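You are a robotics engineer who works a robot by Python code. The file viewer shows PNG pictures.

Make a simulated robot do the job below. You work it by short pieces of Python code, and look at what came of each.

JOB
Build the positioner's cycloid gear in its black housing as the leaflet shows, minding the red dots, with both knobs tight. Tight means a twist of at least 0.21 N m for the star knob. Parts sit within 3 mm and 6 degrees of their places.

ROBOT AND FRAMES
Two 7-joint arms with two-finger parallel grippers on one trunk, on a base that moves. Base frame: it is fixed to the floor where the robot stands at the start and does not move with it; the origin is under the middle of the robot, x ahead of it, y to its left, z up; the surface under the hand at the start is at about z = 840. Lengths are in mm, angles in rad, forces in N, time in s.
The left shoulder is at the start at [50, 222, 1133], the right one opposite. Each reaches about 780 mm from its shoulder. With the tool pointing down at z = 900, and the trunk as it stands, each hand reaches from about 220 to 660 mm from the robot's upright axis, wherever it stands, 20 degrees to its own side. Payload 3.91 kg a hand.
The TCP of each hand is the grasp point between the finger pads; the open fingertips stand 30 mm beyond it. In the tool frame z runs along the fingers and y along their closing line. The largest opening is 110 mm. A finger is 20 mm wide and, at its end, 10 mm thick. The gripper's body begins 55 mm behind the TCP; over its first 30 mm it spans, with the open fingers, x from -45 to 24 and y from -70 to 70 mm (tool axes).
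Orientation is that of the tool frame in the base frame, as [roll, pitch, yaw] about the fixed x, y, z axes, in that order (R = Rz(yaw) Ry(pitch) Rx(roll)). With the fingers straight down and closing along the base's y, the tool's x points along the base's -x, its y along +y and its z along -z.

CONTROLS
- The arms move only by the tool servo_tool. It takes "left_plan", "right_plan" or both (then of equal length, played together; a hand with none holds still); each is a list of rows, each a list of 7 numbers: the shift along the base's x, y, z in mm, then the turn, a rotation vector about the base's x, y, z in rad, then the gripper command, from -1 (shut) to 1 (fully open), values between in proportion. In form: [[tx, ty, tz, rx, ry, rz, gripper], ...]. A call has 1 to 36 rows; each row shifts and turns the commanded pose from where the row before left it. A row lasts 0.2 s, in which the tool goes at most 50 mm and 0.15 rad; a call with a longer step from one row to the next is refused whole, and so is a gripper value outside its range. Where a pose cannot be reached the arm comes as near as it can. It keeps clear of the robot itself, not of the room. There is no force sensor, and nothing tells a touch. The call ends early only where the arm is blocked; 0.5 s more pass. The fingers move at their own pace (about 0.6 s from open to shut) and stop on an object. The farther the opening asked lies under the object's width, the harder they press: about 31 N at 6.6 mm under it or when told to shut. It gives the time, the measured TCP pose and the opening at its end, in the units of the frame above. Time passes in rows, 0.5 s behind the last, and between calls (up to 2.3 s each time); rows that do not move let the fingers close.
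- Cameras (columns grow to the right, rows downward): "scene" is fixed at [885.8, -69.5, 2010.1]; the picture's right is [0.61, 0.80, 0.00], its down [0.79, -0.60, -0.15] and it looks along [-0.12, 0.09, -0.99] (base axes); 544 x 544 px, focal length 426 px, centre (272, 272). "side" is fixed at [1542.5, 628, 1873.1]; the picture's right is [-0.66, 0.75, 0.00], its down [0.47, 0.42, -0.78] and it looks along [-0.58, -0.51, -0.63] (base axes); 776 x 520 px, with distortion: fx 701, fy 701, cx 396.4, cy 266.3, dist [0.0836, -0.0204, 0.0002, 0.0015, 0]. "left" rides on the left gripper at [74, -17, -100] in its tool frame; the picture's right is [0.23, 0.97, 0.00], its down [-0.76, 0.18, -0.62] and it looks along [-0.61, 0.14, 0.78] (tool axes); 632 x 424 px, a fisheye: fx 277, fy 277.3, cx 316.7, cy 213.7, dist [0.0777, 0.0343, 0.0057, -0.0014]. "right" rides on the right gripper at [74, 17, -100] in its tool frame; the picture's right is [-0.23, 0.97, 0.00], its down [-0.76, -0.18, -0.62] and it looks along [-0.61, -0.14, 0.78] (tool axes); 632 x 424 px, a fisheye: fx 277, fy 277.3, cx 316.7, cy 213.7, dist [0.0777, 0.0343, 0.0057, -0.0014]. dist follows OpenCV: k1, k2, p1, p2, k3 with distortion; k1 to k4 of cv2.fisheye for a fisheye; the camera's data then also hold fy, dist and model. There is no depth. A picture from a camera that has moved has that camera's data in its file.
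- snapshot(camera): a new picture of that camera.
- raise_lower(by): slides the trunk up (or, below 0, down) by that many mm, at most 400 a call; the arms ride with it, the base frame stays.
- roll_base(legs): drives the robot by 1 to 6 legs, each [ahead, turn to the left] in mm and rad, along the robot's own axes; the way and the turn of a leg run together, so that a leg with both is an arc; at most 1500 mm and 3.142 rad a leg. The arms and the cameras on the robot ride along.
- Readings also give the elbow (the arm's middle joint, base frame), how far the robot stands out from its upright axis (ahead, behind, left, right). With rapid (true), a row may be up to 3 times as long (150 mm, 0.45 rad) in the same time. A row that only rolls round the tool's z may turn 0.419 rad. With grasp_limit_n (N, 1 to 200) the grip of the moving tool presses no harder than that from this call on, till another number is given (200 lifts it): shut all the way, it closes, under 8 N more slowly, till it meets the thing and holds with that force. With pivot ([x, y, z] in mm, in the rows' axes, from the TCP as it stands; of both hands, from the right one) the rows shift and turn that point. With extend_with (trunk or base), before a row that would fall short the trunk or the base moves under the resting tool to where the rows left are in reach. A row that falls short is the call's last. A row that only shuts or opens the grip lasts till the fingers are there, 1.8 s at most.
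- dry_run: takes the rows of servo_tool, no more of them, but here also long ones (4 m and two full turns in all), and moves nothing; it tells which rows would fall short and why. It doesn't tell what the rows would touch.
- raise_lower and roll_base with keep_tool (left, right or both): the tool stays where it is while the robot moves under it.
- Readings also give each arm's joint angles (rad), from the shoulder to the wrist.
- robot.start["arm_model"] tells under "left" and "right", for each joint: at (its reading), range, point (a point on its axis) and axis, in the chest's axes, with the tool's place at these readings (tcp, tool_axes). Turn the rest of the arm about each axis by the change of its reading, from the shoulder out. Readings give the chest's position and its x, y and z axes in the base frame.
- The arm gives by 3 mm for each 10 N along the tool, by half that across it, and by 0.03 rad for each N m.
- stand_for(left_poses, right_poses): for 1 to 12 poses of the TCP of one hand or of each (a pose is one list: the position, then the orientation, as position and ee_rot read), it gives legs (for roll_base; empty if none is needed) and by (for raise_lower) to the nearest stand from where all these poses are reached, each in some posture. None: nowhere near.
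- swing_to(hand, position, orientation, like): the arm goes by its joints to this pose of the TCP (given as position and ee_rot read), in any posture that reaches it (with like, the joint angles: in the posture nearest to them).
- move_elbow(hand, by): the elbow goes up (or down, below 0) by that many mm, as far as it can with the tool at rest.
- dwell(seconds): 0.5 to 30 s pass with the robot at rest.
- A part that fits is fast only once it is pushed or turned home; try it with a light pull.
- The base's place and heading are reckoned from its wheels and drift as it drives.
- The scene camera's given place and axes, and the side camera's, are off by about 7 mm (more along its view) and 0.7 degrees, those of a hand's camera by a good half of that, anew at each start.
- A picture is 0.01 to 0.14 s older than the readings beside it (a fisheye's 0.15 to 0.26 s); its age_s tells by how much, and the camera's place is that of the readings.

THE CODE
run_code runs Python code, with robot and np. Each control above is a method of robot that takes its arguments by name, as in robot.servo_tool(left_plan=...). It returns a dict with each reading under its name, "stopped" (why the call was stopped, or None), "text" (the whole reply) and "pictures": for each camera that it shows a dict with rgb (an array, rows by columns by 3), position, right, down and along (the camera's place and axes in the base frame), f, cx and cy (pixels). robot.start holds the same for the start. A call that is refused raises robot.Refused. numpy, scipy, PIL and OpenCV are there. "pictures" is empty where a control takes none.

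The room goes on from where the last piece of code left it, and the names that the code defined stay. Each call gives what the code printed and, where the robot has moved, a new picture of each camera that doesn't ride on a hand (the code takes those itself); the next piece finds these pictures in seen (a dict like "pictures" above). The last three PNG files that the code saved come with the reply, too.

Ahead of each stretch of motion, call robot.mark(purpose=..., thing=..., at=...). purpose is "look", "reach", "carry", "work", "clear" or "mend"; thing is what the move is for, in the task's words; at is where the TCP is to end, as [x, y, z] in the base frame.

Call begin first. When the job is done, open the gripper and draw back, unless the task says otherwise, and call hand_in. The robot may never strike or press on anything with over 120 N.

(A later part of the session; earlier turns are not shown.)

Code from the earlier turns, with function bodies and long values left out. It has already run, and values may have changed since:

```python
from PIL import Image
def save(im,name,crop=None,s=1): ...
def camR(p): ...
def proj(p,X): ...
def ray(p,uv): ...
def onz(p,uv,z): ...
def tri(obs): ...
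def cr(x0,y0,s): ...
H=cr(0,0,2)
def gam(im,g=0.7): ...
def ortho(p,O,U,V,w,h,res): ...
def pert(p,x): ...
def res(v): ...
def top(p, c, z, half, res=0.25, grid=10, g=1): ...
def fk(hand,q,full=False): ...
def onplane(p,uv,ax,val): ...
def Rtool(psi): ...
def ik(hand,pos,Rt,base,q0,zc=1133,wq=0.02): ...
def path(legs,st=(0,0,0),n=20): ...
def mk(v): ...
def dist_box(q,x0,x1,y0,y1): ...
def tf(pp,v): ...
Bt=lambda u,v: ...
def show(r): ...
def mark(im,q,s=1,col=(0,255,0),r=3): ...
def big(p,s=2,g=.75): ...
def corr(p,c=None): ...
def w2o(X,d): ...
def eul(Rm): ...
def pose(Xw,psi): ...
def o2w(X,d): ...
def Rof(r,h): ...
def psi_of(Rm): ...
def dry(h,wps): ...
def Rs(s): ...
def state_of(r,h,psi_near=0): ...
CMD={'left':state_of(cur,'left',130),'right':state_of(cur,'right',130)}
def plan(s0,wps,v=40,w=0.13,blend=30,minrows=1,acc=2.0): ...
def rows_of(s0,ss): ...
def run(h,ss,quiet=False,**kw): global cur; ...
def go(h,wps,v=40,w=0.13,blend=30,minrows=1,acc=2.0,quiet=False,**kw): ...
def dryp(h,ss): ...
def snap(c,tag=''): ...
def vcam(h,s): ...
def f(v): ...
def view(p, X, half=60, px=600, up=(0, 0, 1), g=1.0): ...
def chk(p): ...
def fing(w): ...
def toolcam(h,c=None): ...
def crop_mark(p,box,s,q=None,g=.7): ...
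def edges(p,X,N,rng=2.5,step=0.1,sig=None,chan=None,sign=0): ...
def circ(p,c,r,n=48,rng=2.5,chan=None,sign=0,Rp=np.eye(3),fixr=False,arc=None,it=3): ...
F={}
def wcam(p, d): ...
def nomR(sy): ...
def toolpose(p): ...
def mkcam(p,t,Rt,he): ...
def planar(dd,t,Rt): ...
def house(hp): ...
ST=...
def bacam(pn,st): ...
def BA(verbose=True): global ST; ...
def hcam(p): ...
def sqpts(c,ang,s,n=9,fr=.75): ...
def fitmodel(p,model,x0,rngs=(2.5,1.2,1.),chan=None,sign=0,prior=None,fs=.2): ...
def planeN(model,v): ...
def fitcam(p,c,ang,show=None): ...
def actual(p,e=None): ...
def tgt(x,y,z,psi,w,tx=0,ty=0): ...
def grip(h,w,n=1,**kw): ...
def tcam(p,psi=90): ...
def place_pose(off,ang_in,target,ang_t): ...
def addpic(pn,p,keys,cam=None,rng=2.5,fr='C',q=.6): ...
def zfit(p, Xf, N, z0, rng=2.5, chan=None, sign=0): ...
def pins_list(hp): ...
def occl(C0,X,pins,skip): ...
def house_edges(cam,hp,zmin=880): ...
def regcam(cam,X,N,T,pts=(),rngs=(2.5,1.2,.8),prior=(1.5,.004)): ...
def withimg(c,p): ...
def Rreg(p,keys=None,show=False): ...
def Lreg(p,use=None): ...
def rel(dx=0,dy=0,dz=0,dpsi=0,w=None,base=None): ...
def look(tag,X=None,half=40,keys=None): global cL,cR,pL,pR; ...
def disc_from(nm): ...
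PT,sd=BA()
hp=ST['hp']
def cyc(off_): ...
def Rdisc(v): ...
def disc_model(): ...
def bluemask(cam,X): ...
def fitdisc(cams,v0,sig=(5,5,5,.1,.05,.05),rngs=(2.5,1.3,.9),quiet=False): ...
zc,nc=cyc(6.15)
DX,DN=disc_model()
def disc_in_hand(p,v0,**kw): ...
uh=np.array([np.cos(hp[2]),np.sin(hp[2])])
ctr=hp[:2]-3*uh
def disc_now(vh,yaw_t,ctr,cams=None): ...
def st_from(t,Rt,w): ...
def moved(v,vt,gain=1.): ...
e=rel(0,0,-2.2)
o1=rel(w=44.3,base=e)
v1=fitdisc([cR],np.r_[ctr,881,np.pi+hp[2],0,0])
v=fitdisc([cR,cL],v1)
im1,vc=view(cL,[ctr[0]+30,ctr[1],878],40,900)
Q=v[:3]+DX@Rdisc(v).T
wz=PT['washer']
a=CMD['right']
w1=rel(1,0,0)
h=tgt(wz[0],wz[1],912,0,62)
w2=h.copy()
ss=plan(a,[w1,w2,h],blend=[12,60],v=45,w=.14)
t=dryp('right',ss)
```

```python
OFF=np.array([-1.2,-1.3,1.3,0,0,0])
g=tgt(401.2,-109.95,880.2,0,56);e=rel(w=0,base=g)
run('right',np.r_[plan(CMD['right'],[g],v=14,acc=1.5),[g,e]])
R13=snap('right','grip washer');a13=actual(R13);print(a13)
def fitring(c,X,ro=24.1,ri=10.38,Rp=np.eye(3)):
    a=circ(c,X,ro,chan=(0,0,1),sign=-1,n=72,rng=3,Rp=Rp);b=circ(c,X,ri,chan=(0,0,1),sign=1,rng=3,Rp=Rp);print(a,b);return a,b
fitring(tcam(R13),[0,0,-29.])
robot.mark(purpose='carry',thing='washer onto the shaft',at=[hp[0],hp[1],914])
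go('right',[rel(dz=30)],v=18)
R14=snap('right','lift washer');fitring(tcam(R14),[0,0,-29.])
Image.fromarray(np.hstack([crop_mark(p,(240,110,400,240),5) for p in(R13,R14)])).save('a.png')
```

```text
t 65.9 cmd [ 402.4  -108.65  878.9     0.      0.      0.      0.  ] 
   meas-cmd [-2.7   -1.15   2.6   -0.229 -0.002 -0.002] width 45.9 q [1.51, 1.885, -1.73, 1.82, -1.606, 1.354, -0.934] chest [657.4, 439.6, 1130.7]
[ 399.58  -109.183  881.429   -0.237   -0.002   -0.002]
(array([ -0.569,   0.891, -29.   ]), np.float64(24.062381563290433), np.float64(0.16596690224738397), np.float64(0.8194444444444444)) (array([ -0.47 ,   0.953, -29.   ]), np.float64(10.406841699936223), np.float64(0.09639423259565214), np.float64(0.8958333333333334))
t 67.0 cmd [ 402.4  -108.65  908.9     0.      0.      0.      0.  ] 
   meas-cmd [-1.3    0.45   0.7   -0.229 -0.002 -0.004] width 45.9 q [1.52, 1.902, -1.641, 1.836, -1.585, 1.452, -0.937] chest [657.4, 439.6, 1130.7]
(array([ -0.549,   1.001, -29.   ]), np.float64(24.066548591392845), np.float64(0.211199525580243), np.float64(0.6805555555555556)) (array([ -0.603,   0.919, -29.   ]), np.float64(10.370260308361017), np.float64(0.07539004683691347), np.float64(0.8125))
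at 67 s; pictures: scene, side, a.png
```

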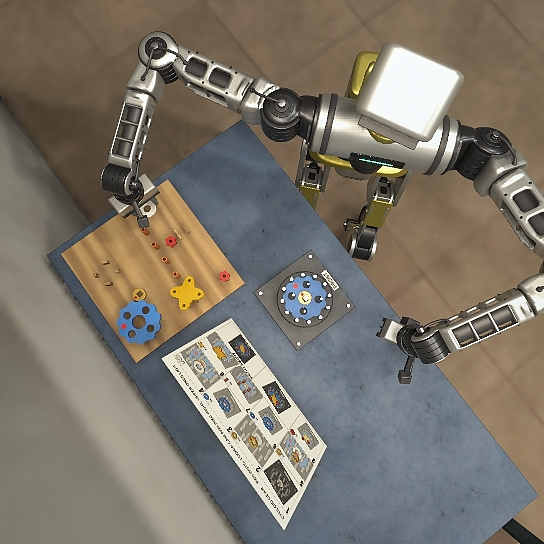

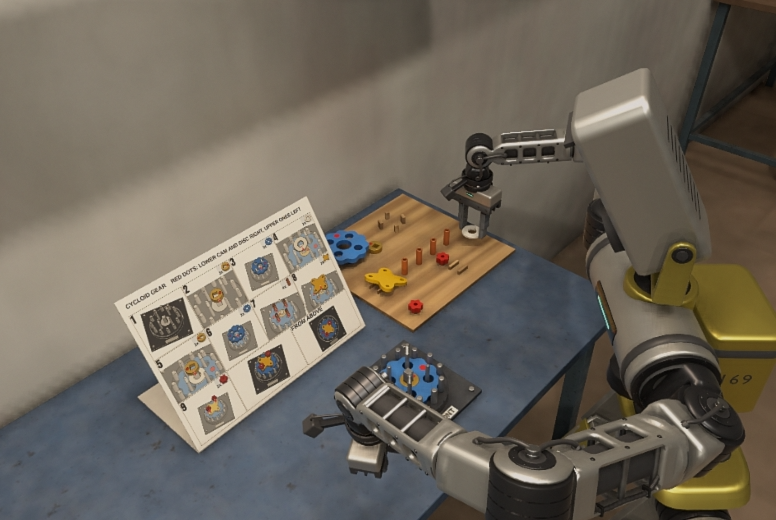

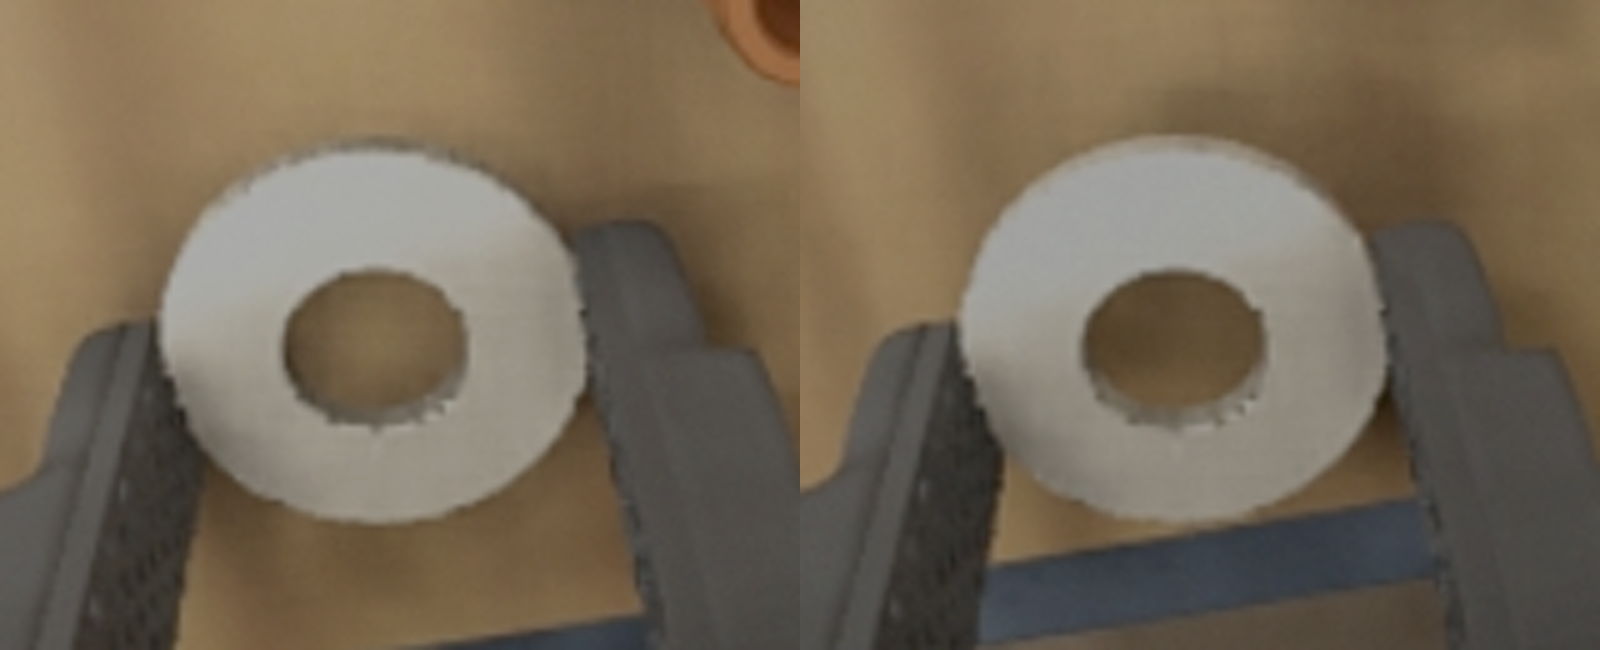

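```python
OFF=np.array([-1.5,-.5,.8,-.1,0,0])
def carry_to(pp,z1=950,z2=984,v=35,w=0):
    h=tgt(*pp,w);a=CMD['right']
    w1=a+(h-a)*.15;w1[2]=z1;w1[6]=w
    w15=a+(h-a)*.7;w15[2]=z2;w15[6]=w
    w2=h.copy();w2[2]=z2
    ss=plan(a,[w1,w15,w2,h],blend=[50,60,18],v=v,w=.135,acc=3)
    # slower last stretch
    k=np.where(np.linalg.norm(ss[:,:2]-h[:2],axis=1)<25)[0][0]
    ss=np.r_[ss[:k],plan(ss[k-1],[w2,h],blend=16,v=20,acc=1.0)]
    return ss
pp=place_pose(np.array([-.55,.95,-29]),0,[hp[0],hp[1],909+4],hp[2]);print(pp)
ss=carry_to(pp);t=dryp('right',ss);print(len(ss),t,ss[-7:,:4])
if 'every row' in t:
    run('right',ss)
    look('washer hover',[hp[0],hp[1],905],45)
    ts=cR['tool'];X0=ts[:3]+[-.5,1,-29];a1,b1=fitring(cR,X0);a2,b2=fitring(cL,b1[0])
    X,e=tri([(cR,proj(cR,b1[0])[0]),(cL,proj(cL,b2[0])[0])]);print(X,e,X[:2]-hp[:2])
```

```text
[862.137  72.005 942.     88.147]
21 every row is in reach [[818.184  54.653 984.     79.551]
 [826.15   57.782 984.     81.075]
 [842.082  64.039 984.     84.123]
 [857.685  70.168 981.826  87.108]
 [863.637  72.505 966.875  88.247]
 [863.637  72.505 949.758  88.247]
 [863.637  72.505 941.2    88.247]]
t 71.7 cmd [863.637  72.505 941.2    88.247   0.      0.      0.   ] 
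   meas-cmd [-4.037 -0.705  3.    -0.355 -0.002 -0.007] width 45.9 q [1.58, 0.52, -1.569, 1.827, -1.566, 1.569, -1.101] chest [656.1, 439.6, 1129.8]
Rreg [ 1.725 -0.634 -1.252] [-0.014 -0.035 -0.039] ['r0', 'r1', 'r2', 'r3', 'r4', 'r5', 'r6', 'r9', 'r11', 'p0', 'p1', 'bolt1', 'bolt3'] med px 0.10
Lreg [ 0.782  0.65  -1.315] [-0.088  0.051  0.13 ] [0, 1, 2, 4, 8, 9, 10, 11, 12, 13, 14, 15] shift [0.633 1.048] med px 0.07
tool [861.708  71.529 942.821  87.783  -0.001  -0.006] off [-1.929 -0.977  1.621 -0.464 -0.001 -0.006]
(array([861.636,  72.563, 913.821]), np.float64(24.018197474800555), np.float64(0.25194134056322576), np.float64(0.4583333333333333)) (array([861.702,  72.353, 913.821]), np.float64(10.399361724075817), np.float64(0.11452179153903734), np.float64(0.5833333333333334))
(array([860.626,  72.4  , 913.821]), np.float64(23.930560489233596), np.float64(0.20404872610115415), np.float64(0.3333333333333333)) (array([861.038,  72.951, 913.821]), np.float64(9.893291711575907), np.float64(0.15629510530742102), np.float64(0.35416666666666663))
[861.816  72.899 914.298] [0.41370011065245516, 0.26152082195435666] [ 0.198 -0.074]
at 72 s; pictures: scene, side, b.png
```

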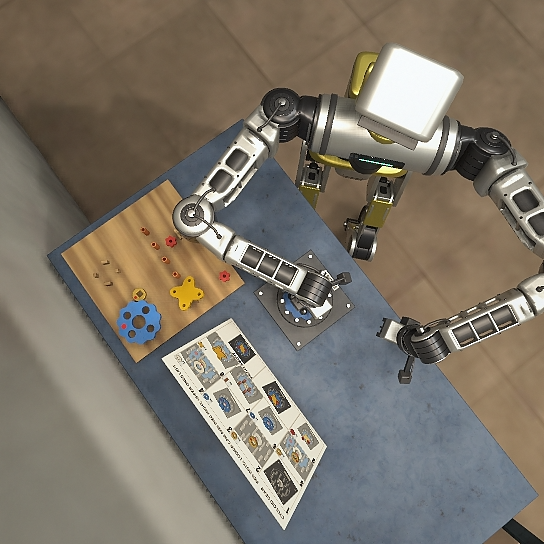

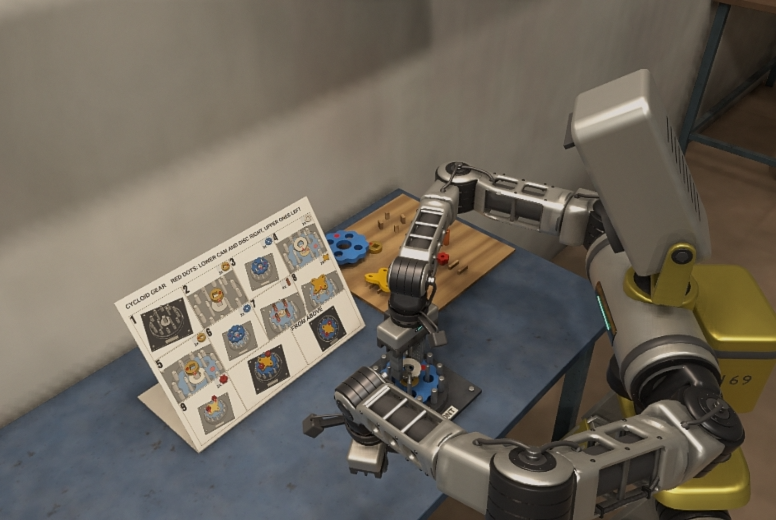

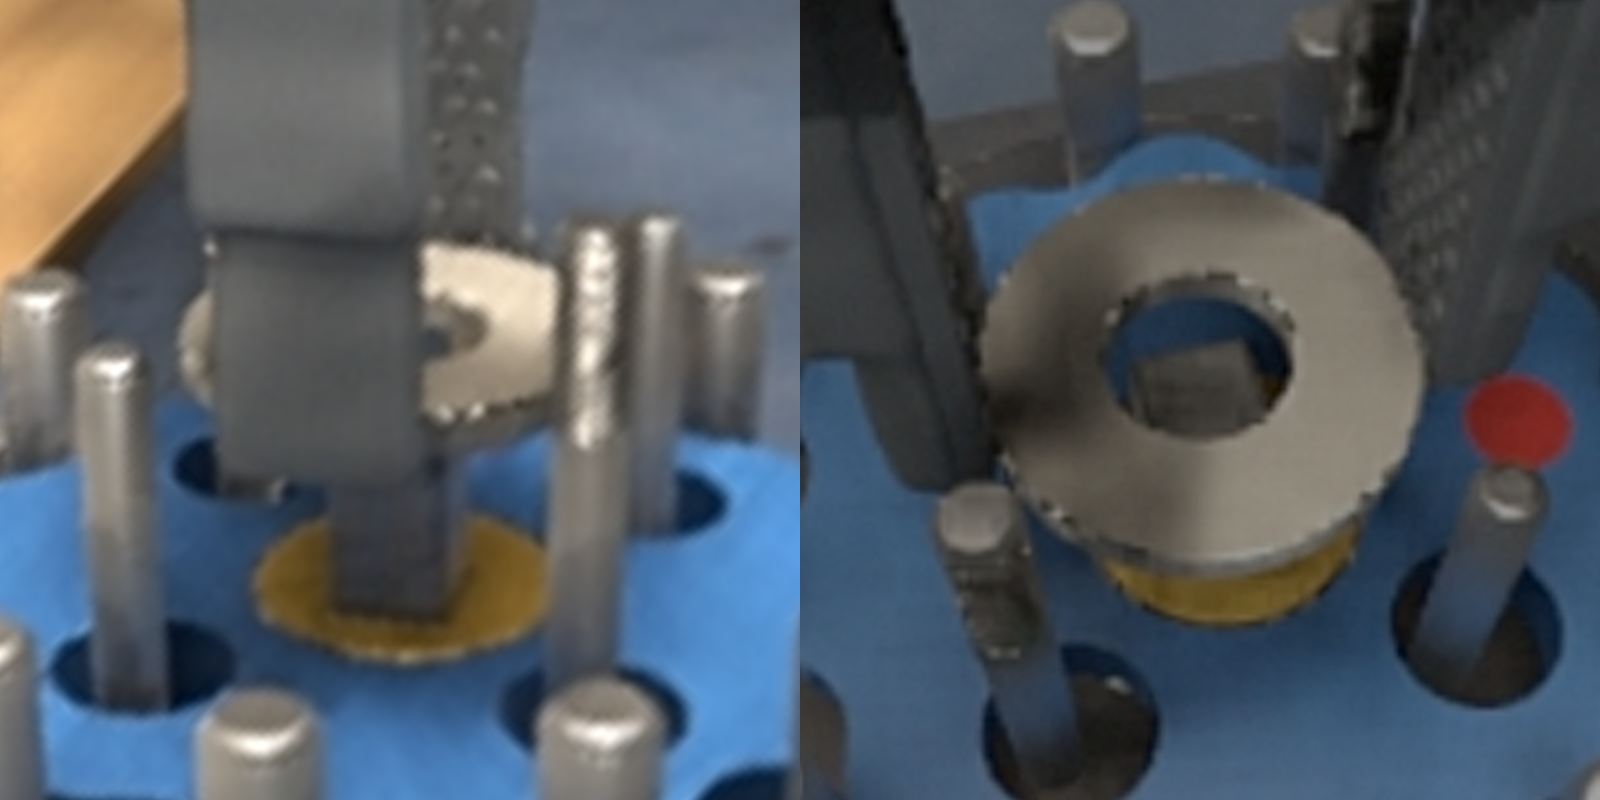

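```python
s1_=rel(0,.45,-1.5,.3)
run('right',[s1_,rel(dz=-2,base=s1_),rel(dz=-5,base=s1_),rel(dz=-8.5,base=s1_)])
look('washer start',[hp[0],hp[1],900],45)
ts=cR['tool'];a1,b1=fitring(cR,ts[:3]+[0,1,-29])
```

```text
t 72.8 cmd [863.637  72.955 931.2    88.547   0.      0.      0.   ] 
   meas-cmd [-0.737 -0.555  0.4   -0.369  0.004  0.   ] width 45.9 q [1.559, 0.515, -1.583, 1.817, -1.58, 1.557, -1.114] chest [656.2, 439.6, 1129.8]
Rreg [-0.085 -0.216  2.044] [ 0.001 -0.006 -0.001] ['r0', 'r1', 'r2', 'r3', 'r4', 'r5', 'r6', 'r9', 'r11', 'p0', 'p1', 'bolt1', 'bolt3'] med px 0.09
Lreg [ 0.743  0.683 -1.222] [-0.091  0.044  0.112] [0, 1, 2, 4, 8, 9, 10, 11, 12, 13, 14, 15] shift [0.538 0.983] med px 0.07
tool [862.482  71.907 934.136  88.221   0.004   0.002] off [-1.154 -1.049  2.936 -0.325  0.004  0.002]
(array([861.911,  73.1  , 905.136]), np.float64(23.87835988454079), np.float64(0.2698071941372596), np.float64(0.48611111111111105)) (array([862.226,  72.688, 905.136]), np.float64(10.522369028857662), np.float64(0.17044188591500337), np.float64(0.7083333333333333))
at 73 s; pictures: scene, side, b.png
```

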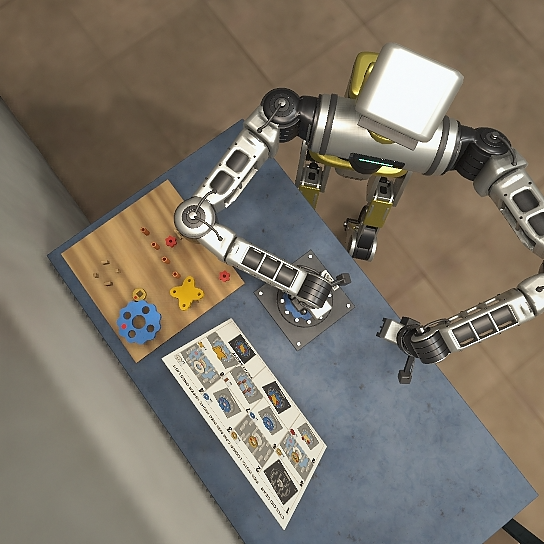

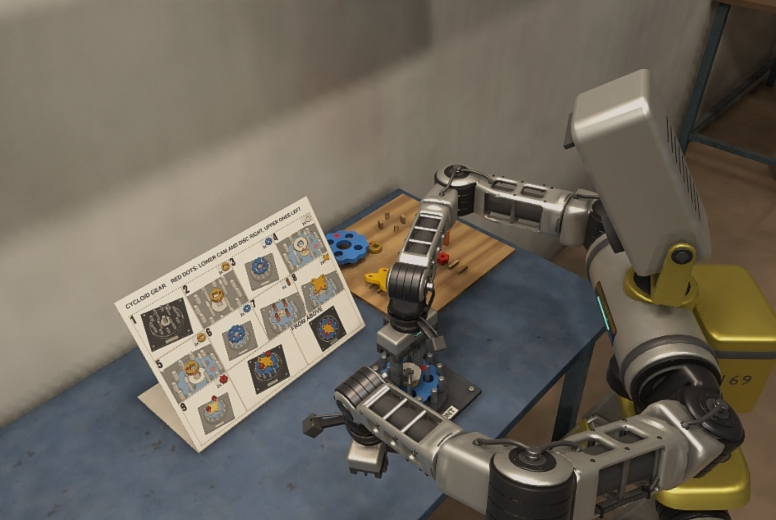

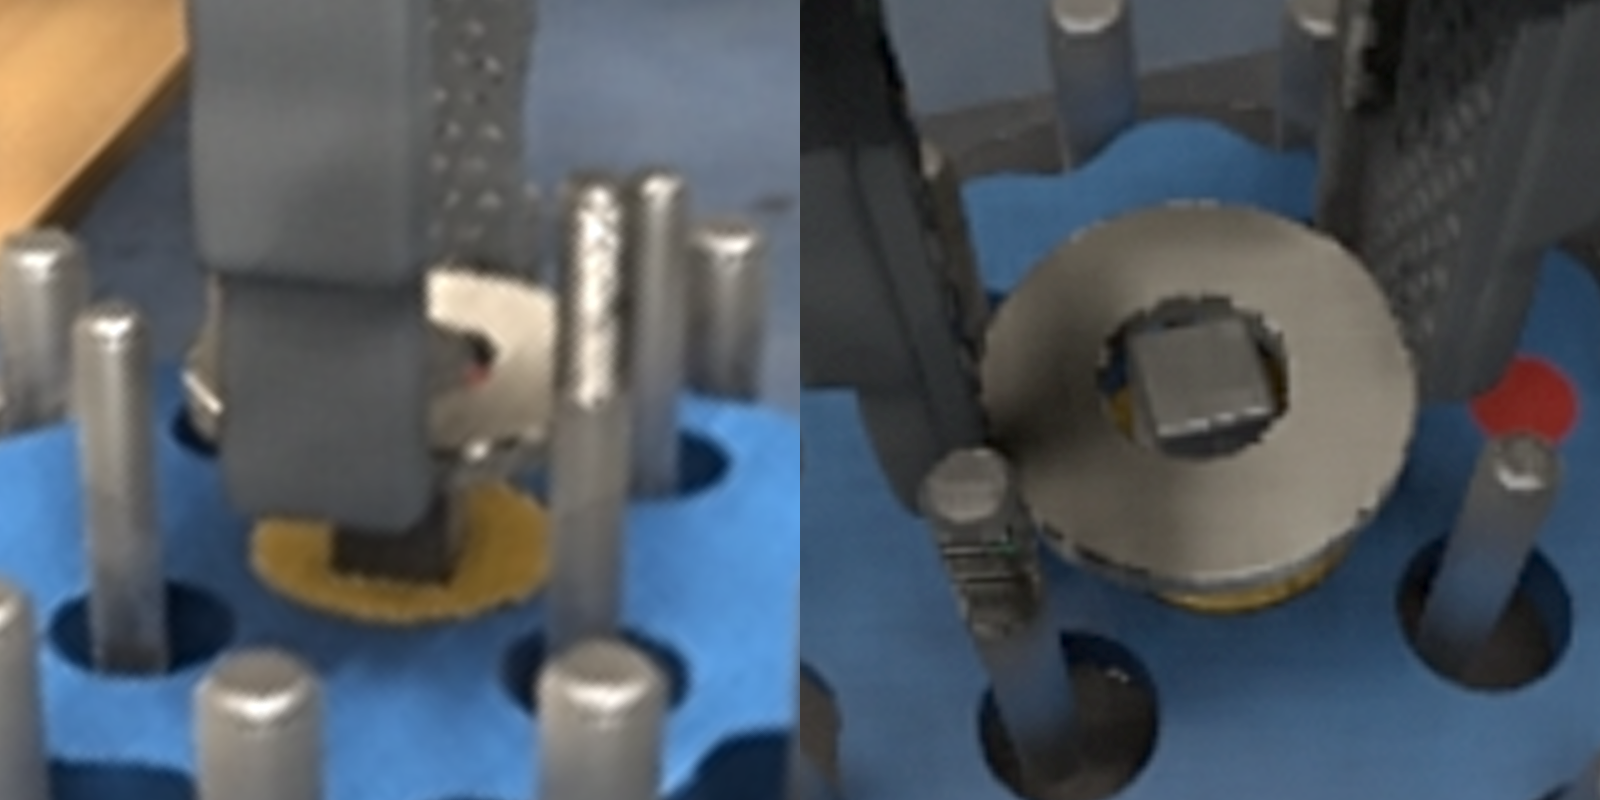

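```python
e=rel(-.5,.2,0);e[2]=909.8
go('right',[rel(-.5,.2,-3),e],v=7,acc=1.5)
look('washer down',[hp[0],hp[1],890],45)
ts=cR['tool'];a1,b1=fitring(cR,ts[:3]+[0,1,-29])
```

```text
t 74.0 cmd [863.137  73.155 909.8    88.547   0.      0.      0.   ] 
   meas-cmd [-2.437 -1.255  4.8   -0.197  0.003 -0.003] width 45.9 q [1.525, 0.515, -1.602, 1.815, -1.618, 1.525, -1.114] chest [655.8, 440.0, 1130.0]
Rreg [ 0.817 -0.205  0.426] [ 0.052  0.094 -0.072] ['r0', 'r1', 'r2', 'r3', 'r4', 'r5', 'r6', 'r11', 'p0', 'p1', 'bolt1', 'bolt3'] med px 0.13
Lreg [ 0.833  0.43  -1.286] [-0.049  0.047  0.098] [0, 1, 2, 4, 8, 9, 10, 11, 12, 13, 14, 15] shift [0.652 1.081] med px 0.06
tool [861.705  72.303 915.064  88.27    0.005  -0.   ] off [-1.432 -0.853  5.264 -0.277  0.005 -0.   ]
(array([861.307,  73.325, 886.064]), np.float64(24.00342744735683), np.float64(0.19746124223174202), np.float64(0.6111111111111112)) (array([861.568,  73.114, 886.064]), np.float64(10.684709325982556), np.float64(0.161154903458705), np.float64(0.5833333333333334))
at 74 s; pictures: scene, side, b.png
```

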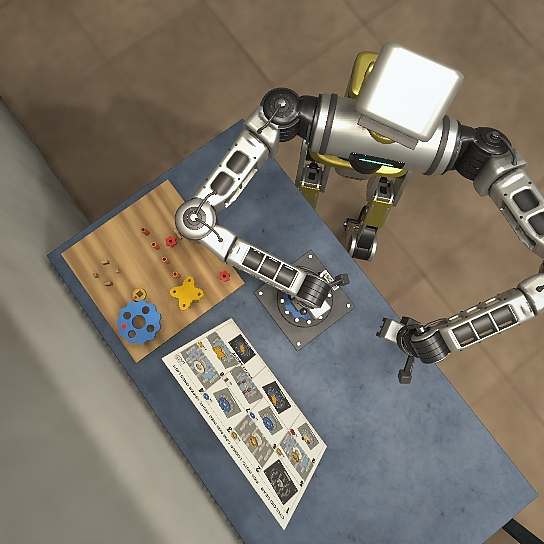

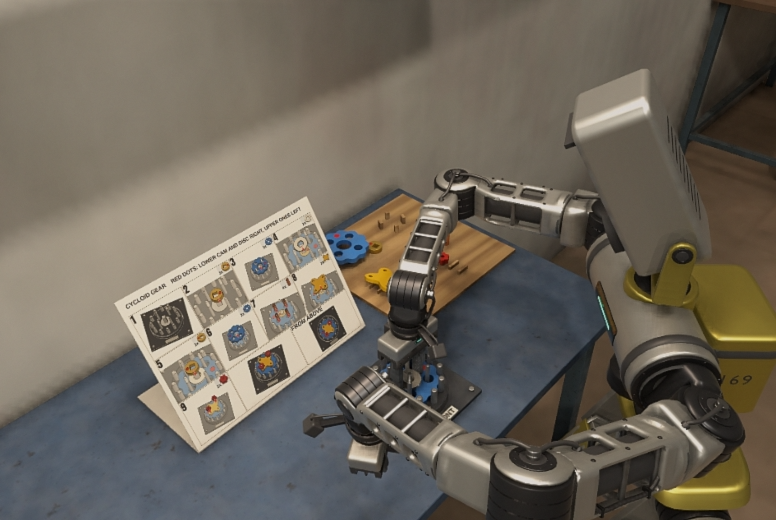

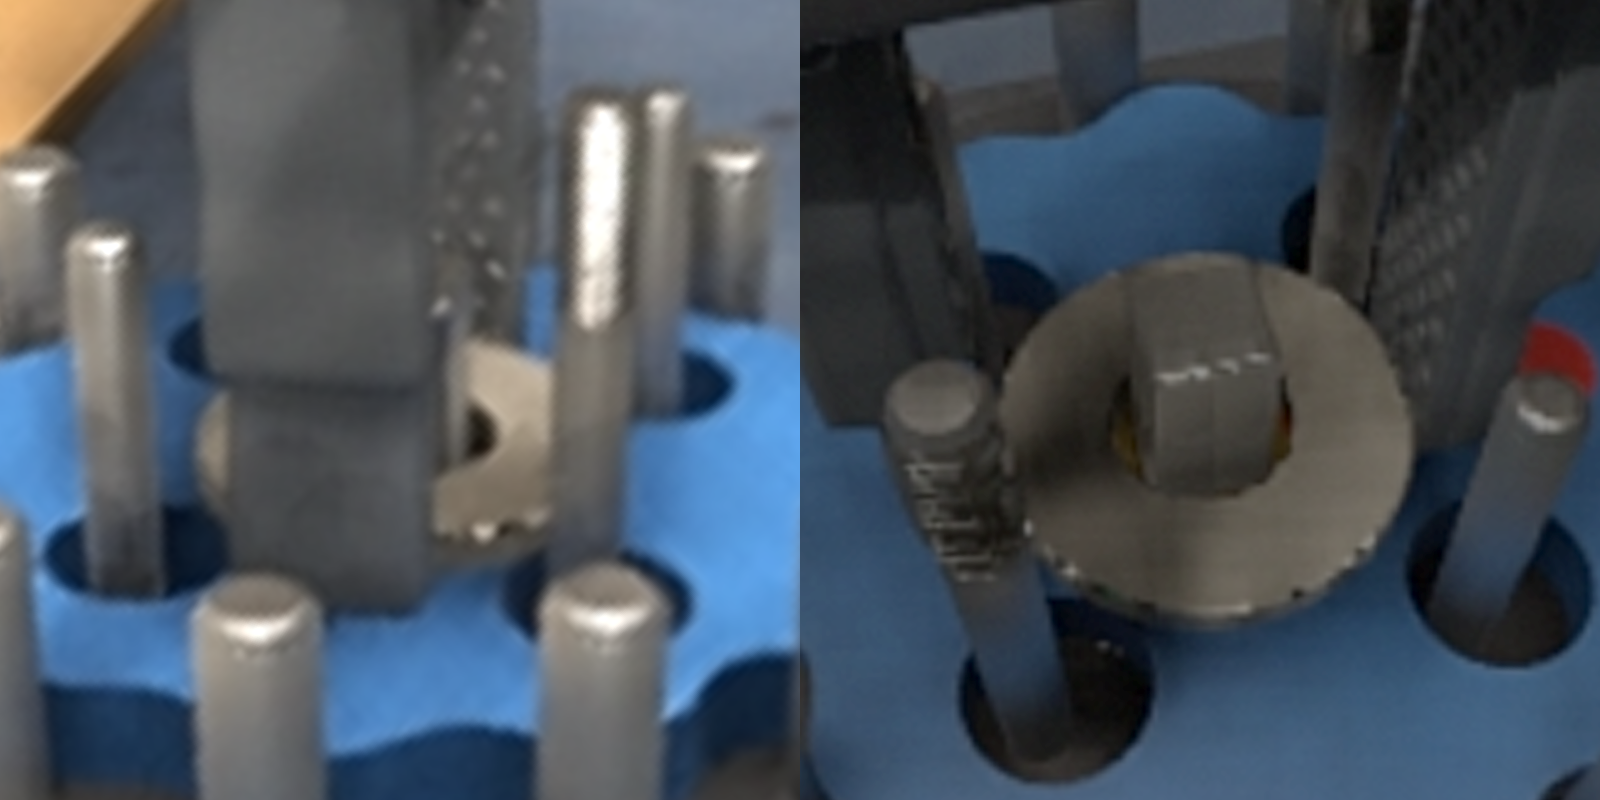

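```python
c8=bacam('R8',ST);sq,an,dt,o=fitcam(c8,[571.3,-269,859.4],np.radians(-87))
cB,aB=disc_from('B');print(cB,np.degrees(aB))
vB=fitdisc([c8,bacam('Ra',ST),bacam('Rb',ST)],np.r_[cB,aB,0,0],sig=(1,1,.5,.02,.003,.003))
u=np.array([np.cos(an),np.sin(an)]);c2=sq[:2]+3*u;print('cam2',c2,np.degrees(an))
rim=(vB[0]+1j*vB[1])+zc*np.exp(1j*vB[3]);rim=np.c_[rim.real,rim.imag]
print('cam to rim',np.linalg.norm(rim-c2,axis=1).min()-17.8)
def rect_clear(Pn,c,psi,w,th=15,hw=11):
    Rt=Rtool(psi)[:2,:2];q=(Pn-c)@Rt;dx=np.abs(q[:,0])-hw;dy=np.abs(np.abs(q[:,1])-(w/2+th/2))-th/2
    return np.min(np.where((dx<0)&(dy<0),np.maximum(dx,dy),np.hypot(np.maximum(dx,0),np.maximum(dy,0))))
Pp=np.array([PT['p%d'%i][:2] for i in range(4)]);ctr2=hp[:2]+3*uh
for dpsi in(0,-5,-10,-15,-20):
    row=[]
    for s_ in(0,2,4,6):
        psi=np.degrees(an)+90+dpsi;c=c2-s_*Rtool(psi)[:2,0];psi2=np.degrees(hp[2])+90+dpsi;cc=ctr2-s_*Rtool(psi2)[:2,0]
        row.append('%5.1f/%5.1f'%(rect_clear(rim,c,psi,42),rect_clear(Pp,cc,psi2,42)-4))
    print(dpsi,row)
```

```text
square [ 570.676 -266.583] ang -84.77830118121445 side 14.877428617599698 res 0.039795130445079006 | dot (array([ 571.889, -280.685,  859.4  ]), np.float64(3.972301113920952)) dot ang -85.08525474583428 dist 14.154005716433021 | outer (array([ 570.852, -269.647,  859.4  ]), np.float64(17.42085513256043), np.float64(0.05136259598102724), np.float64(1.0))
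[ 634.233 -308.252  879.471] -111.98157116566371
disc [ 634.116 -308.717  879.098] yaw -112.17 tilt deg [-0.016  0.028] n [44, 314, 312] med px 0.02
cam2 [ 570.949 -269.571] -84.77830118121445
cam to rim 1.4475905693252606
0 [' -7.5/ 10.2', ' -6.0/  8.2', ' -4.0/  6.2', ' -2.0/  4.2']
-5 [' -5.4/  7.6', ' -3.4/  6.1', ' -1.4/  4.1', '  0.6/  2.1']
-10 [' -3.1/  4.9', ' -1.1/  3.9', '  0.9/  1.9', '  2.9/ -0.1']
-15 [' -0.8/  2.0', '  1.2/  1.6', '  3.2/ -0.4', '  5.2/ -2.4']
-20 ['  1.2/ -1.0', '  3.2/ -0.9', '  5.2/ -2.9', '  7.2/ -4.9']
at 74 s; pictures: none, as the robot has not moved
```

```python
OFF=np.array([-1.5,-1.0,1.5,-.1,0,0])
psi1=np.degrees(an)+90-26;cg=c2-2*Rtool(psi1)[:2,0];print(psi1,cg,rect_clear(rim,cg,psi1,46))
o1=rel(dz=4,w=57)
w1=o1.copy();w1[2]=984
h=tgt(cg[0],cg[1],925,psi1,46);w2=h.copy();w2[2]=980;w2[:4]+=(w1-h)[:4]*.15
ss=np.r_[[o1,o1],plan(o1,[w1,w2,h],blend=[12,60],v=42,w=.14)];t=dryp('right',ss);print(len(ss),t,ss[:6,:4])
if 'every row' in t:
    robot.mark(purpose='reach',thing='upper cam',at=[cg[0],cg[1],882])
    run('right',ss)
    R15=snap('right','hov cam2');L15=snap('left','washer in');c15=hcam(R15);print(actual(R15)-CMD['right'][:6])
    im=big(R15);mark(im,proj(c15,list(PT.values())),2);Image.fromarray(im).save('a.png')
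    l=Lreg(L15);im1,vc=view(l,[hp[0],hp[1],885],40,800);a_=np.arange(48)*np.pi/24
    for z in(881,885):mark(im1,proj(vc,np.c_[hp[0]+24*np.cos(a_),hp[1]+24*np.sin(a_),0*a_+z]),r=1)
    Image.fromarray(im1).save('b.png')
```

```text
-20.778301181214445 [ 569.079 -268.861] 5.726661755921993
20 every row is in reach [[863.137  73.155 913.8    88.547]
 [863.137  73.155 913.8    88.547]
 [863.137  73.155 923.796  88.547]
 [863.137  73.155 953.785  88.547]
 [855.069  63.751 984.165  85.535]
 [834.614  39.908 984.582  77.898]]
t 78.3 cmd [ 570.579 -267.861  923.5    -20.678    0.       0.      46.   ] 
   meas-cmd [-4.079 -0.139  1.4   -0.063  0.001  0.001] width 46.8 q [1.543, 1.107, -1.587, 1.025, -1.56, 1.532, -0.593] chest [657.2, 439.7, 1131.4]
[-3.61  -0.065  1.29  -0.107  0.001  0.001]
Lreg [ 1.007  0.895 -1.412] [-0.14   0.07   0.137] [0, 1, 2, 8, 9, 10, 11, 12, 13, 14] shift [0.822 1.092] med px 0.06
at 78 s; pictures: scene, side, a.png, b.png
```

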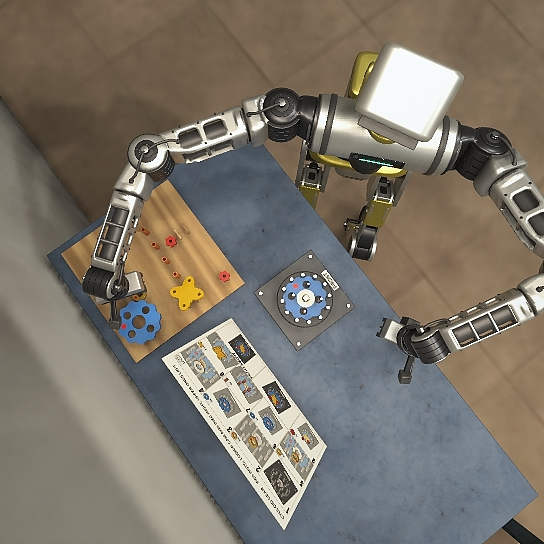

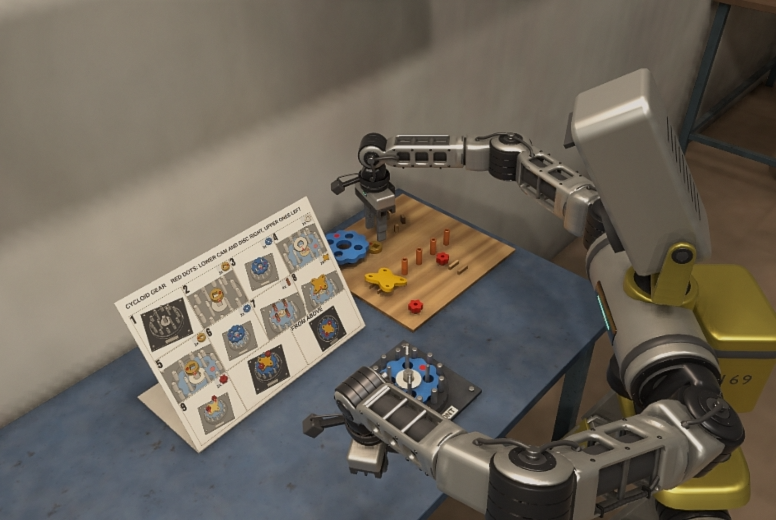

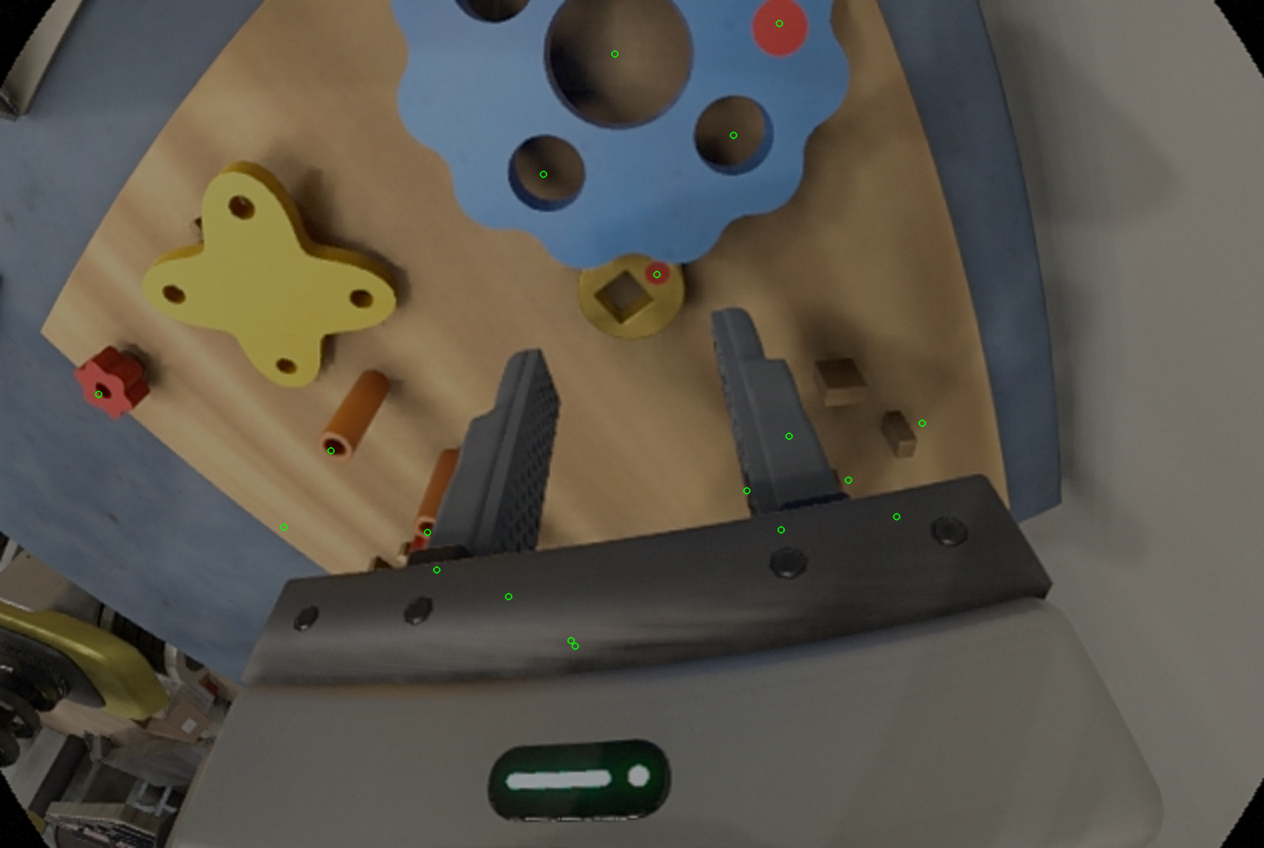

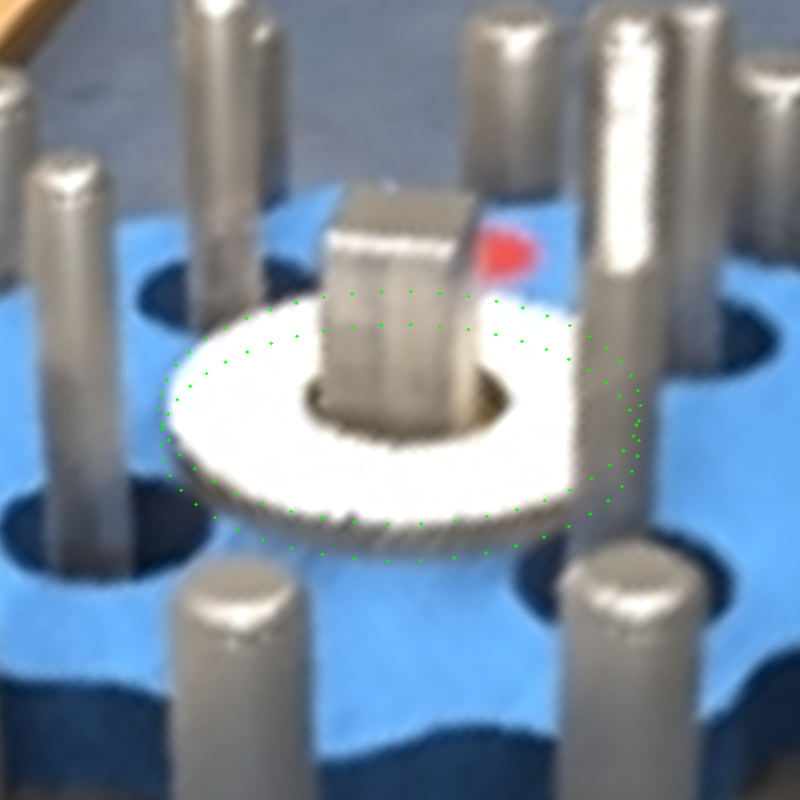

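```python
a15=actual(R15)
sq,an,dt,o=fitcam(c15,[571,-269.6,859.4],np.radians(-85))
vB=fitdisc([c15],vB,sig=(3,3,.5,.02,.003,.003))
u=np.array([np.cos(an),np.sin(an)]);c2=sq[:2]+3*u;print('cam2',c2,np.degrees(an),a15)
rim=(vB[0]+1j*vB[1])+zc*np.exp(1j*vB[3]);rim=np.c_[rim.real,rim.imag]
cg=c2-2*Rtool(psi1)[:2,0];print(rect_clear(rim,cg,psi1,46),rect_clear(rim,c2+[-14,3],np.degrees(an)+90,44))
for u_ in [H(840,397),H(903,448)]:print('post',onz(c15,u_,867.3))
```

```text
square [ 571.246 -267.065] ang -84.54782771445763 side 14.519641734735195 res 0.07445473724166064 | dot (array([ 572.256, -281.143,  859.4  ]), np.float64(4.028916198447438)) dot ang -85.894440098577 dist 14.114357833258836 | outer (array([ 571.667, -269.892,  859.4  ]), np.float64(17.50753239323911), np.float64(0.280702839086865), np.float64(0.5833333333333334))
disc [ 633.371 -308.488  876.458] yaw -112.21 tilt deg [0.032 0.009] n [203] med px 0.13
cam2 [ 571.531 -270.052] -84.54782771445763 [ 566.969 -267.927  924.79   -20.785    0.001    0.001]
4.302475882070683 4.323749572331106
post [ 498.346 -313.46   867.3  ]
post [ 458.941 -327.426  867.3  ]
at 78 s; pictures: none, as the robot has not moved
```

```python
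for k in('discB','discB2','discB3','discB dot','cam2dot','sl4','sl3','knob2'):
    rr=circ(c15,PT[k],F[k][1],chan=F[k][2],sign=F[k][3]);print(k,PT[k],None if rr is None else (rr[0]-PT[k],round(rr[1],2),round(rr[3],2)))
vB2=fitdisc([c15],vB,sig=(3,3,3,.02,.03,.03))
im=big(R15,3);Q=vB2[:3]+DX@Rdisc(vB2).T;mark(im,proj(c15,Q),3,r=1.2);Image.fromarray(im[:600,500:1400]).save('a.png')
```

```text
discB [ 634.265 -308.168  879.511] (array([-0.87 , -0.441,  0.   ]), np.float64(18.03), np.float64(0.75))
discB2 [ 620.317 -275.713  879.286] (array([-0.432, -0.627,  0.   ]), np.float64(10.25), np.float64(1.0))
discB3 [ 601.48  -322.144  879.486] (array([-0.29 , -0.042,  0.   ]), np.float64(10.25), np.float64(1.0))
discB dot [ 619.422 -345.268  879.991] (array([-0.897,  0.262,  0.   ]), np.float64(6.82), np.float64(0.81))
cam2dot [ 571.931 -280.658  859.326] (array([ 0.295, -0.473,  0.   ]), np.float64(4.03), np.float64(1.0))
sl4 [ 595.089 -156.654  888.973] (array([ 0.184, -2.71 ,  0.   ]), np.float64(4.1), np.float64(1.0))
sl3 [ 545.022 -154.94   888.842] (array([ 1.244, -2.188,  0.   ]), np.float64(3.96), np.float64(0.6))
knob2 [677.527 -57.677 868.308] (array([-0.917, -4.115,  0.   ]), np.float64(3.72), np.float64(1.0))
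disc [ 633.37  -308.495  876.454] yaw -112.22 tilt deg [0.074 0.009] n [203] med px 0.13
at 78 s; pictures: a.png
```

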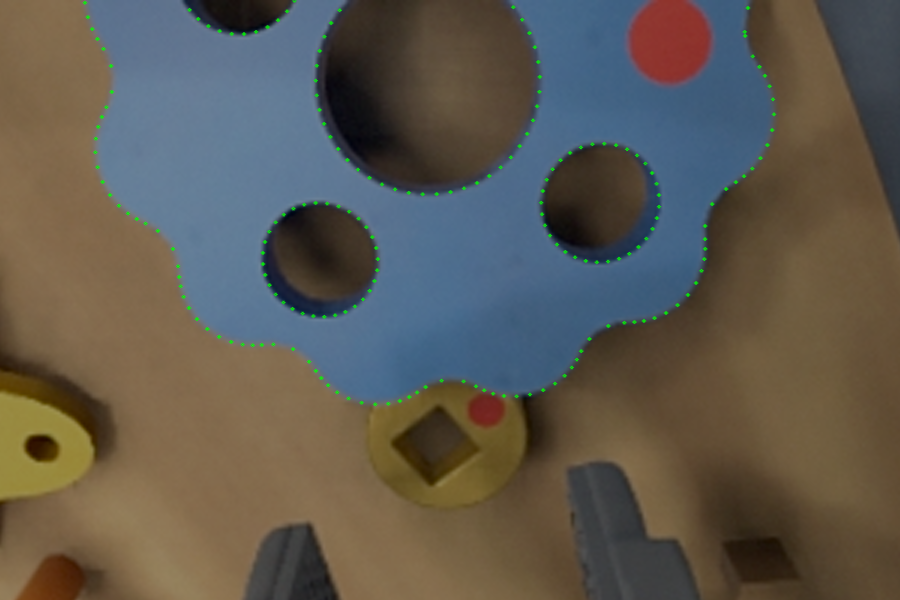

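```python
OFF=np.array([-2.7,-.3,1.3,-.1,0,0])
c2=np.array([571.0,-269.7]);an2=np.radians(-85);cg=c2-2*Rtool(psi1)[:2,0]
g=tgt(cg[0],cg[1],882.2,psi1,46);e=rel(w=0,base=g)
run('right',np.r_[plan(CMD['right'],[g],v=16,acc=1.5),[g,e]])
robot.mark(purpose='work',thing='draw the upper cam away from the disc and grip it along its dot',at=[556,-266.7,882])
OFF=np.array([-1.6,-.3,1.3,-.1,0,0])
sl=tgt(cg[0]-15,cg[1]+3,882.2,psi1,0);op=rel(w=46,base=sl)
g2=tgt(c2[0]-15,c2[1]+3,882.2,5,46)
run('right',np.r_[plan(e,[sl],v=9,acc=1),[op,op],plan(op,[g2],w=.2,acc=1),[g2,rel(w=0,base=g2)]])
R16=snap('right','grip cam2');a16=actual(R16);print(a16)
zt=859.4-a16[2];r16=fitcam(tcam(R16),[0,0,zt],0.);print(zt)
Image.fromarray(big(R16)).save('a.png')
```

```text
t 80.1 cmd [ 571.83  -268.69   880.9    -20.678    0.       0.       0.   ] 
   meas-cmd [-2.43  -1.71   0.9   -0.005 -0.002  0.003] width 35.3 q [1.45, 1.086, -1.593, 0.995, -1.55, 1.433, -0.604] chest [657.3, 439.7, 1131.4]
t 83.0 cmd [ 557.6 -266.4  880.9    5.1    0.     0.     0. ] 
   meas-cmd [-2.6   -0.5   -0.5   -0.115 -0.002  0.004] width 35.3 q [1.435, 1.127, -1.576, 1.03, -1.557, 1.429, -1.058] chest [657.3, 439.7, 1131.4]
[ 555.092 -266.308  880.92     4.935   -0.002    0.003]
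square [-3.496  2.352] ang 0.9461813700891265 side 14.630964358407246 res 0.09251617926896798 | dot (array([ 10.846,   2.075, -21.52 ]), np.float64(4.05280393242048)) dot ang -1.1084388593773038 dist 14.343977387908948 | outer (array([ -0.548,   2.218, -21.52 ]), np.float64(17.773702013154026), np.float64(0.08927927740494228), np.float64(0.875))
-21.520377576046712
at 83 s; pictures: scene, side, a.png
```

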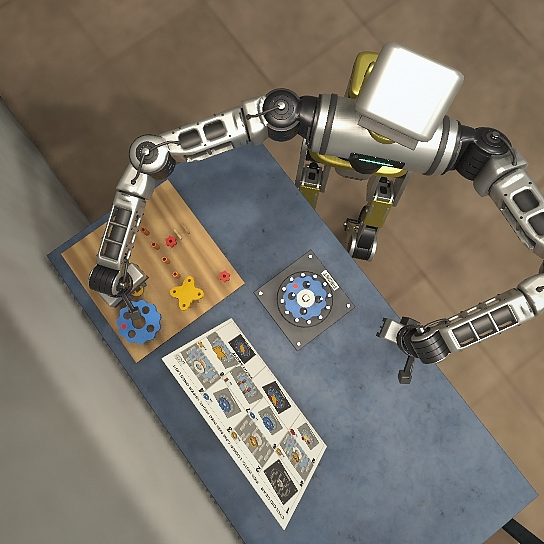

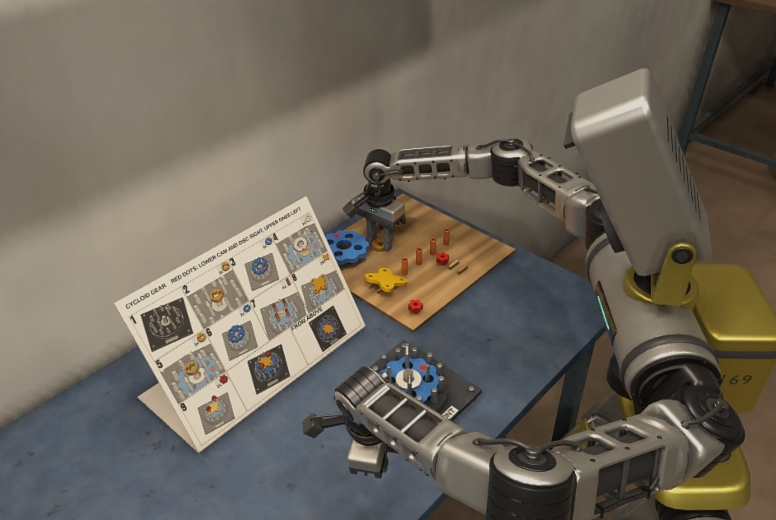

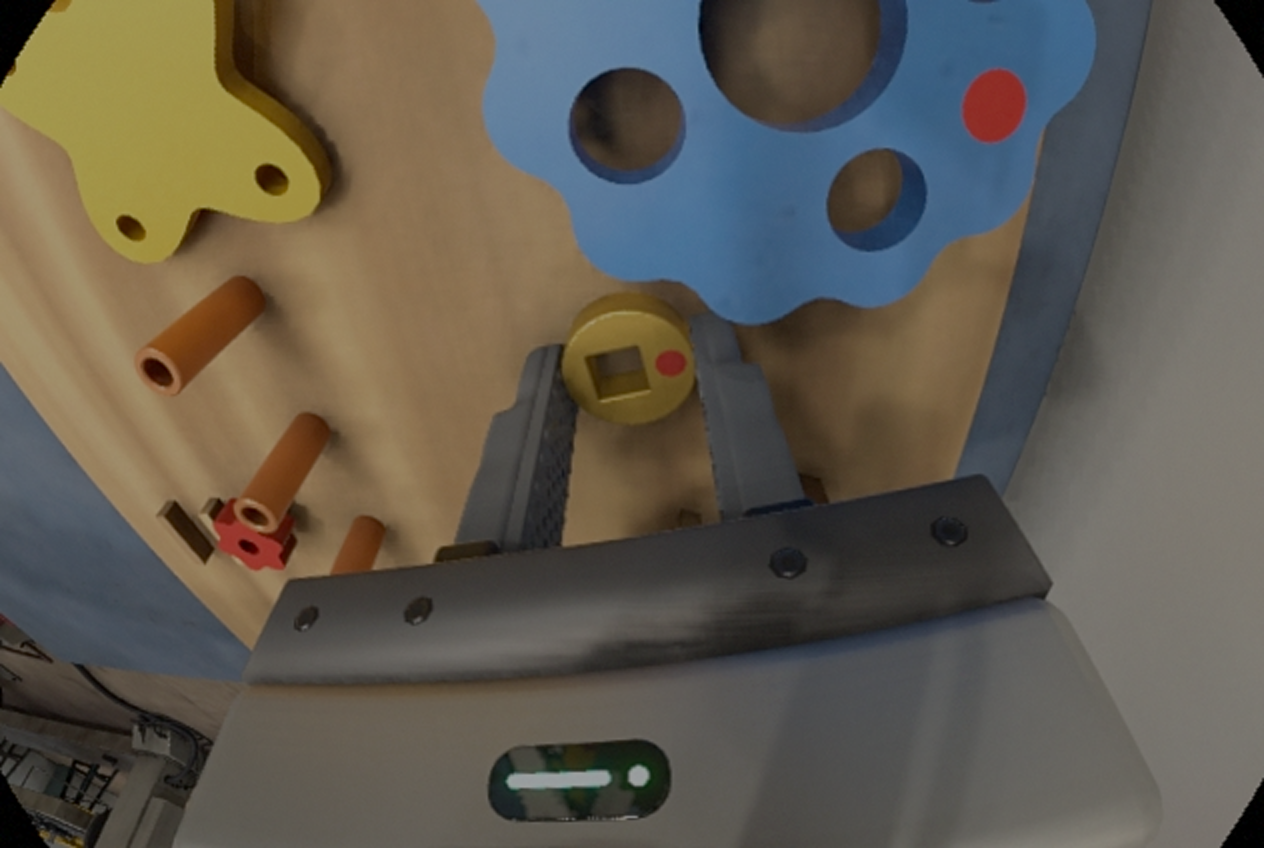

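```python
OFF=np.array([-1.6,-.8,1.0,-.3,0,0])
def carry_to(pp,z1=950,z2=984,v=35,w=0,f1=.1,tilt=(0,0)):
    h=tgt(*pp,w,*tilt);a=CMD['right']
    w0=a.copy();w0[2]=z1;w0[6]=w
    w15=a+(h-a)*.65;w15[2]=z2;w15[6]=w
    w2=h.copy();w2[2]=z2
    ss=plan(a,[w0,w15,w2,h],blend=[30,60,18],v=v,w=.135,acc=3)
    k=np.where(np.linalg.norm(ss[:,:2]-h[:2],axis=1)<30)[0][0]
    return np.r_[ss[:k],plan(ss[k-1],[w2,h],blend=16,v=22,acc=1.0),[h]]
sq,an,dt,o=r16
pp=place_pose(np.r_[-3.5,2.25,-21.5],0,[hp[0],hp[1],905.5+12+4],hp[2]);print(pp)
ss=carry_to(pp,z1=955);t=dryp('right',ss);print(len(ss),t,ss[:6,:4],ss[-7:,:4])
if 'every row' in t:
    robot.mark(purpose='carry',thing='upper cam onto the shaft',at=[pp[0],pp[1],918.5])
    run('right',ss)
    look('cam2 hover',[hp[0],hp[1],905],45)
    ts=cR['tool'];sq,an,dt,o=fitcam(cR,[ts[0]-.5,ts[1]+2.2,ts[2]-21.5],hp[2])
    print('err',sq[:2]-hp[:2],o[0][:2]-ctr2,np.degrees(an-hp[2]))
```

```text
[865.043  70.611 943.     88.147]
21 every row is in reach [[ 557.6   -266.4    886.716    5.1  ]
 [ 557.6   -266.4    904.165    5.1  ]
 [ 558.077 -265.878  933.205    5.229]
 [ 573.261 -249.282  956.779    9.324]
 [ 596.658 -223.707  960.639   15.634]
 [ 620.102 -198.08   964.023   21.956]] [[831.51   33.007 984.     78.972]
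 [838.935  41.123 984.     80.974]
 [853.784  57.355 984.     84.979]
 [865.967  70.671 974.898  88.264]
 [866.643  71.411 953.     88.447]
 [866.643  71.411 942.     88.447]
 [866.643  71.411 942.     88.447]]
t 87.6 cmd [866.643  71.411 942.     88.447   0.      0.      0.   ] 
   meas-cmd [-2.543 -0.711  0.8   -0.097  0.     0.002] width 35.3 q [1.581, 0.508, -1.576, 1.808, -1.56, 1.567, -1.119] chest [657.3, 439.7, 1131.4]
Rreg [ 1.047 -0.231 -0.856] [ 0.018 -0.075 -0.504] ['r0', 'r1', 'r2', 'r3', 'r4', 'r5', 'r6', 'r9', 'r11', 'p0', 'p1', 'bolt1', 'bolt3'] med px 0.11
Lreg [ 0.744  0.42  -1.352] [-0.058  0.048  0.108] [0, 1, 2, 4, 8, 9, 10, 11, 12, 13, 14, 15] shift [0.604 1.078] med px 0.07
tool [864.907  71.04  942.264  87.887   0.001  -0.001] off [-1.737 -0.371  0.264 -0.56   0.001 -0.001]
square [861.72  73.46] ang -1.547763719607902 side 14.530692384256538 res 0.07019463086192018 | dot (array([875.525,  72.951, 920.764]), np.float64(3.8372489765613023)) dot ang -2.1106695922826875 dist 13.814259022385468 | outer (array([864.816,  73.243, 920.764]), np.float64(17.837000280866132), np.float64(0.10573510565382607), np.float64(0.8888888888888888))
err [0.102 0.487] [0.2   0.367] 0.3054554066543845
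at 88 s; pictures: scene, side, b.png
```

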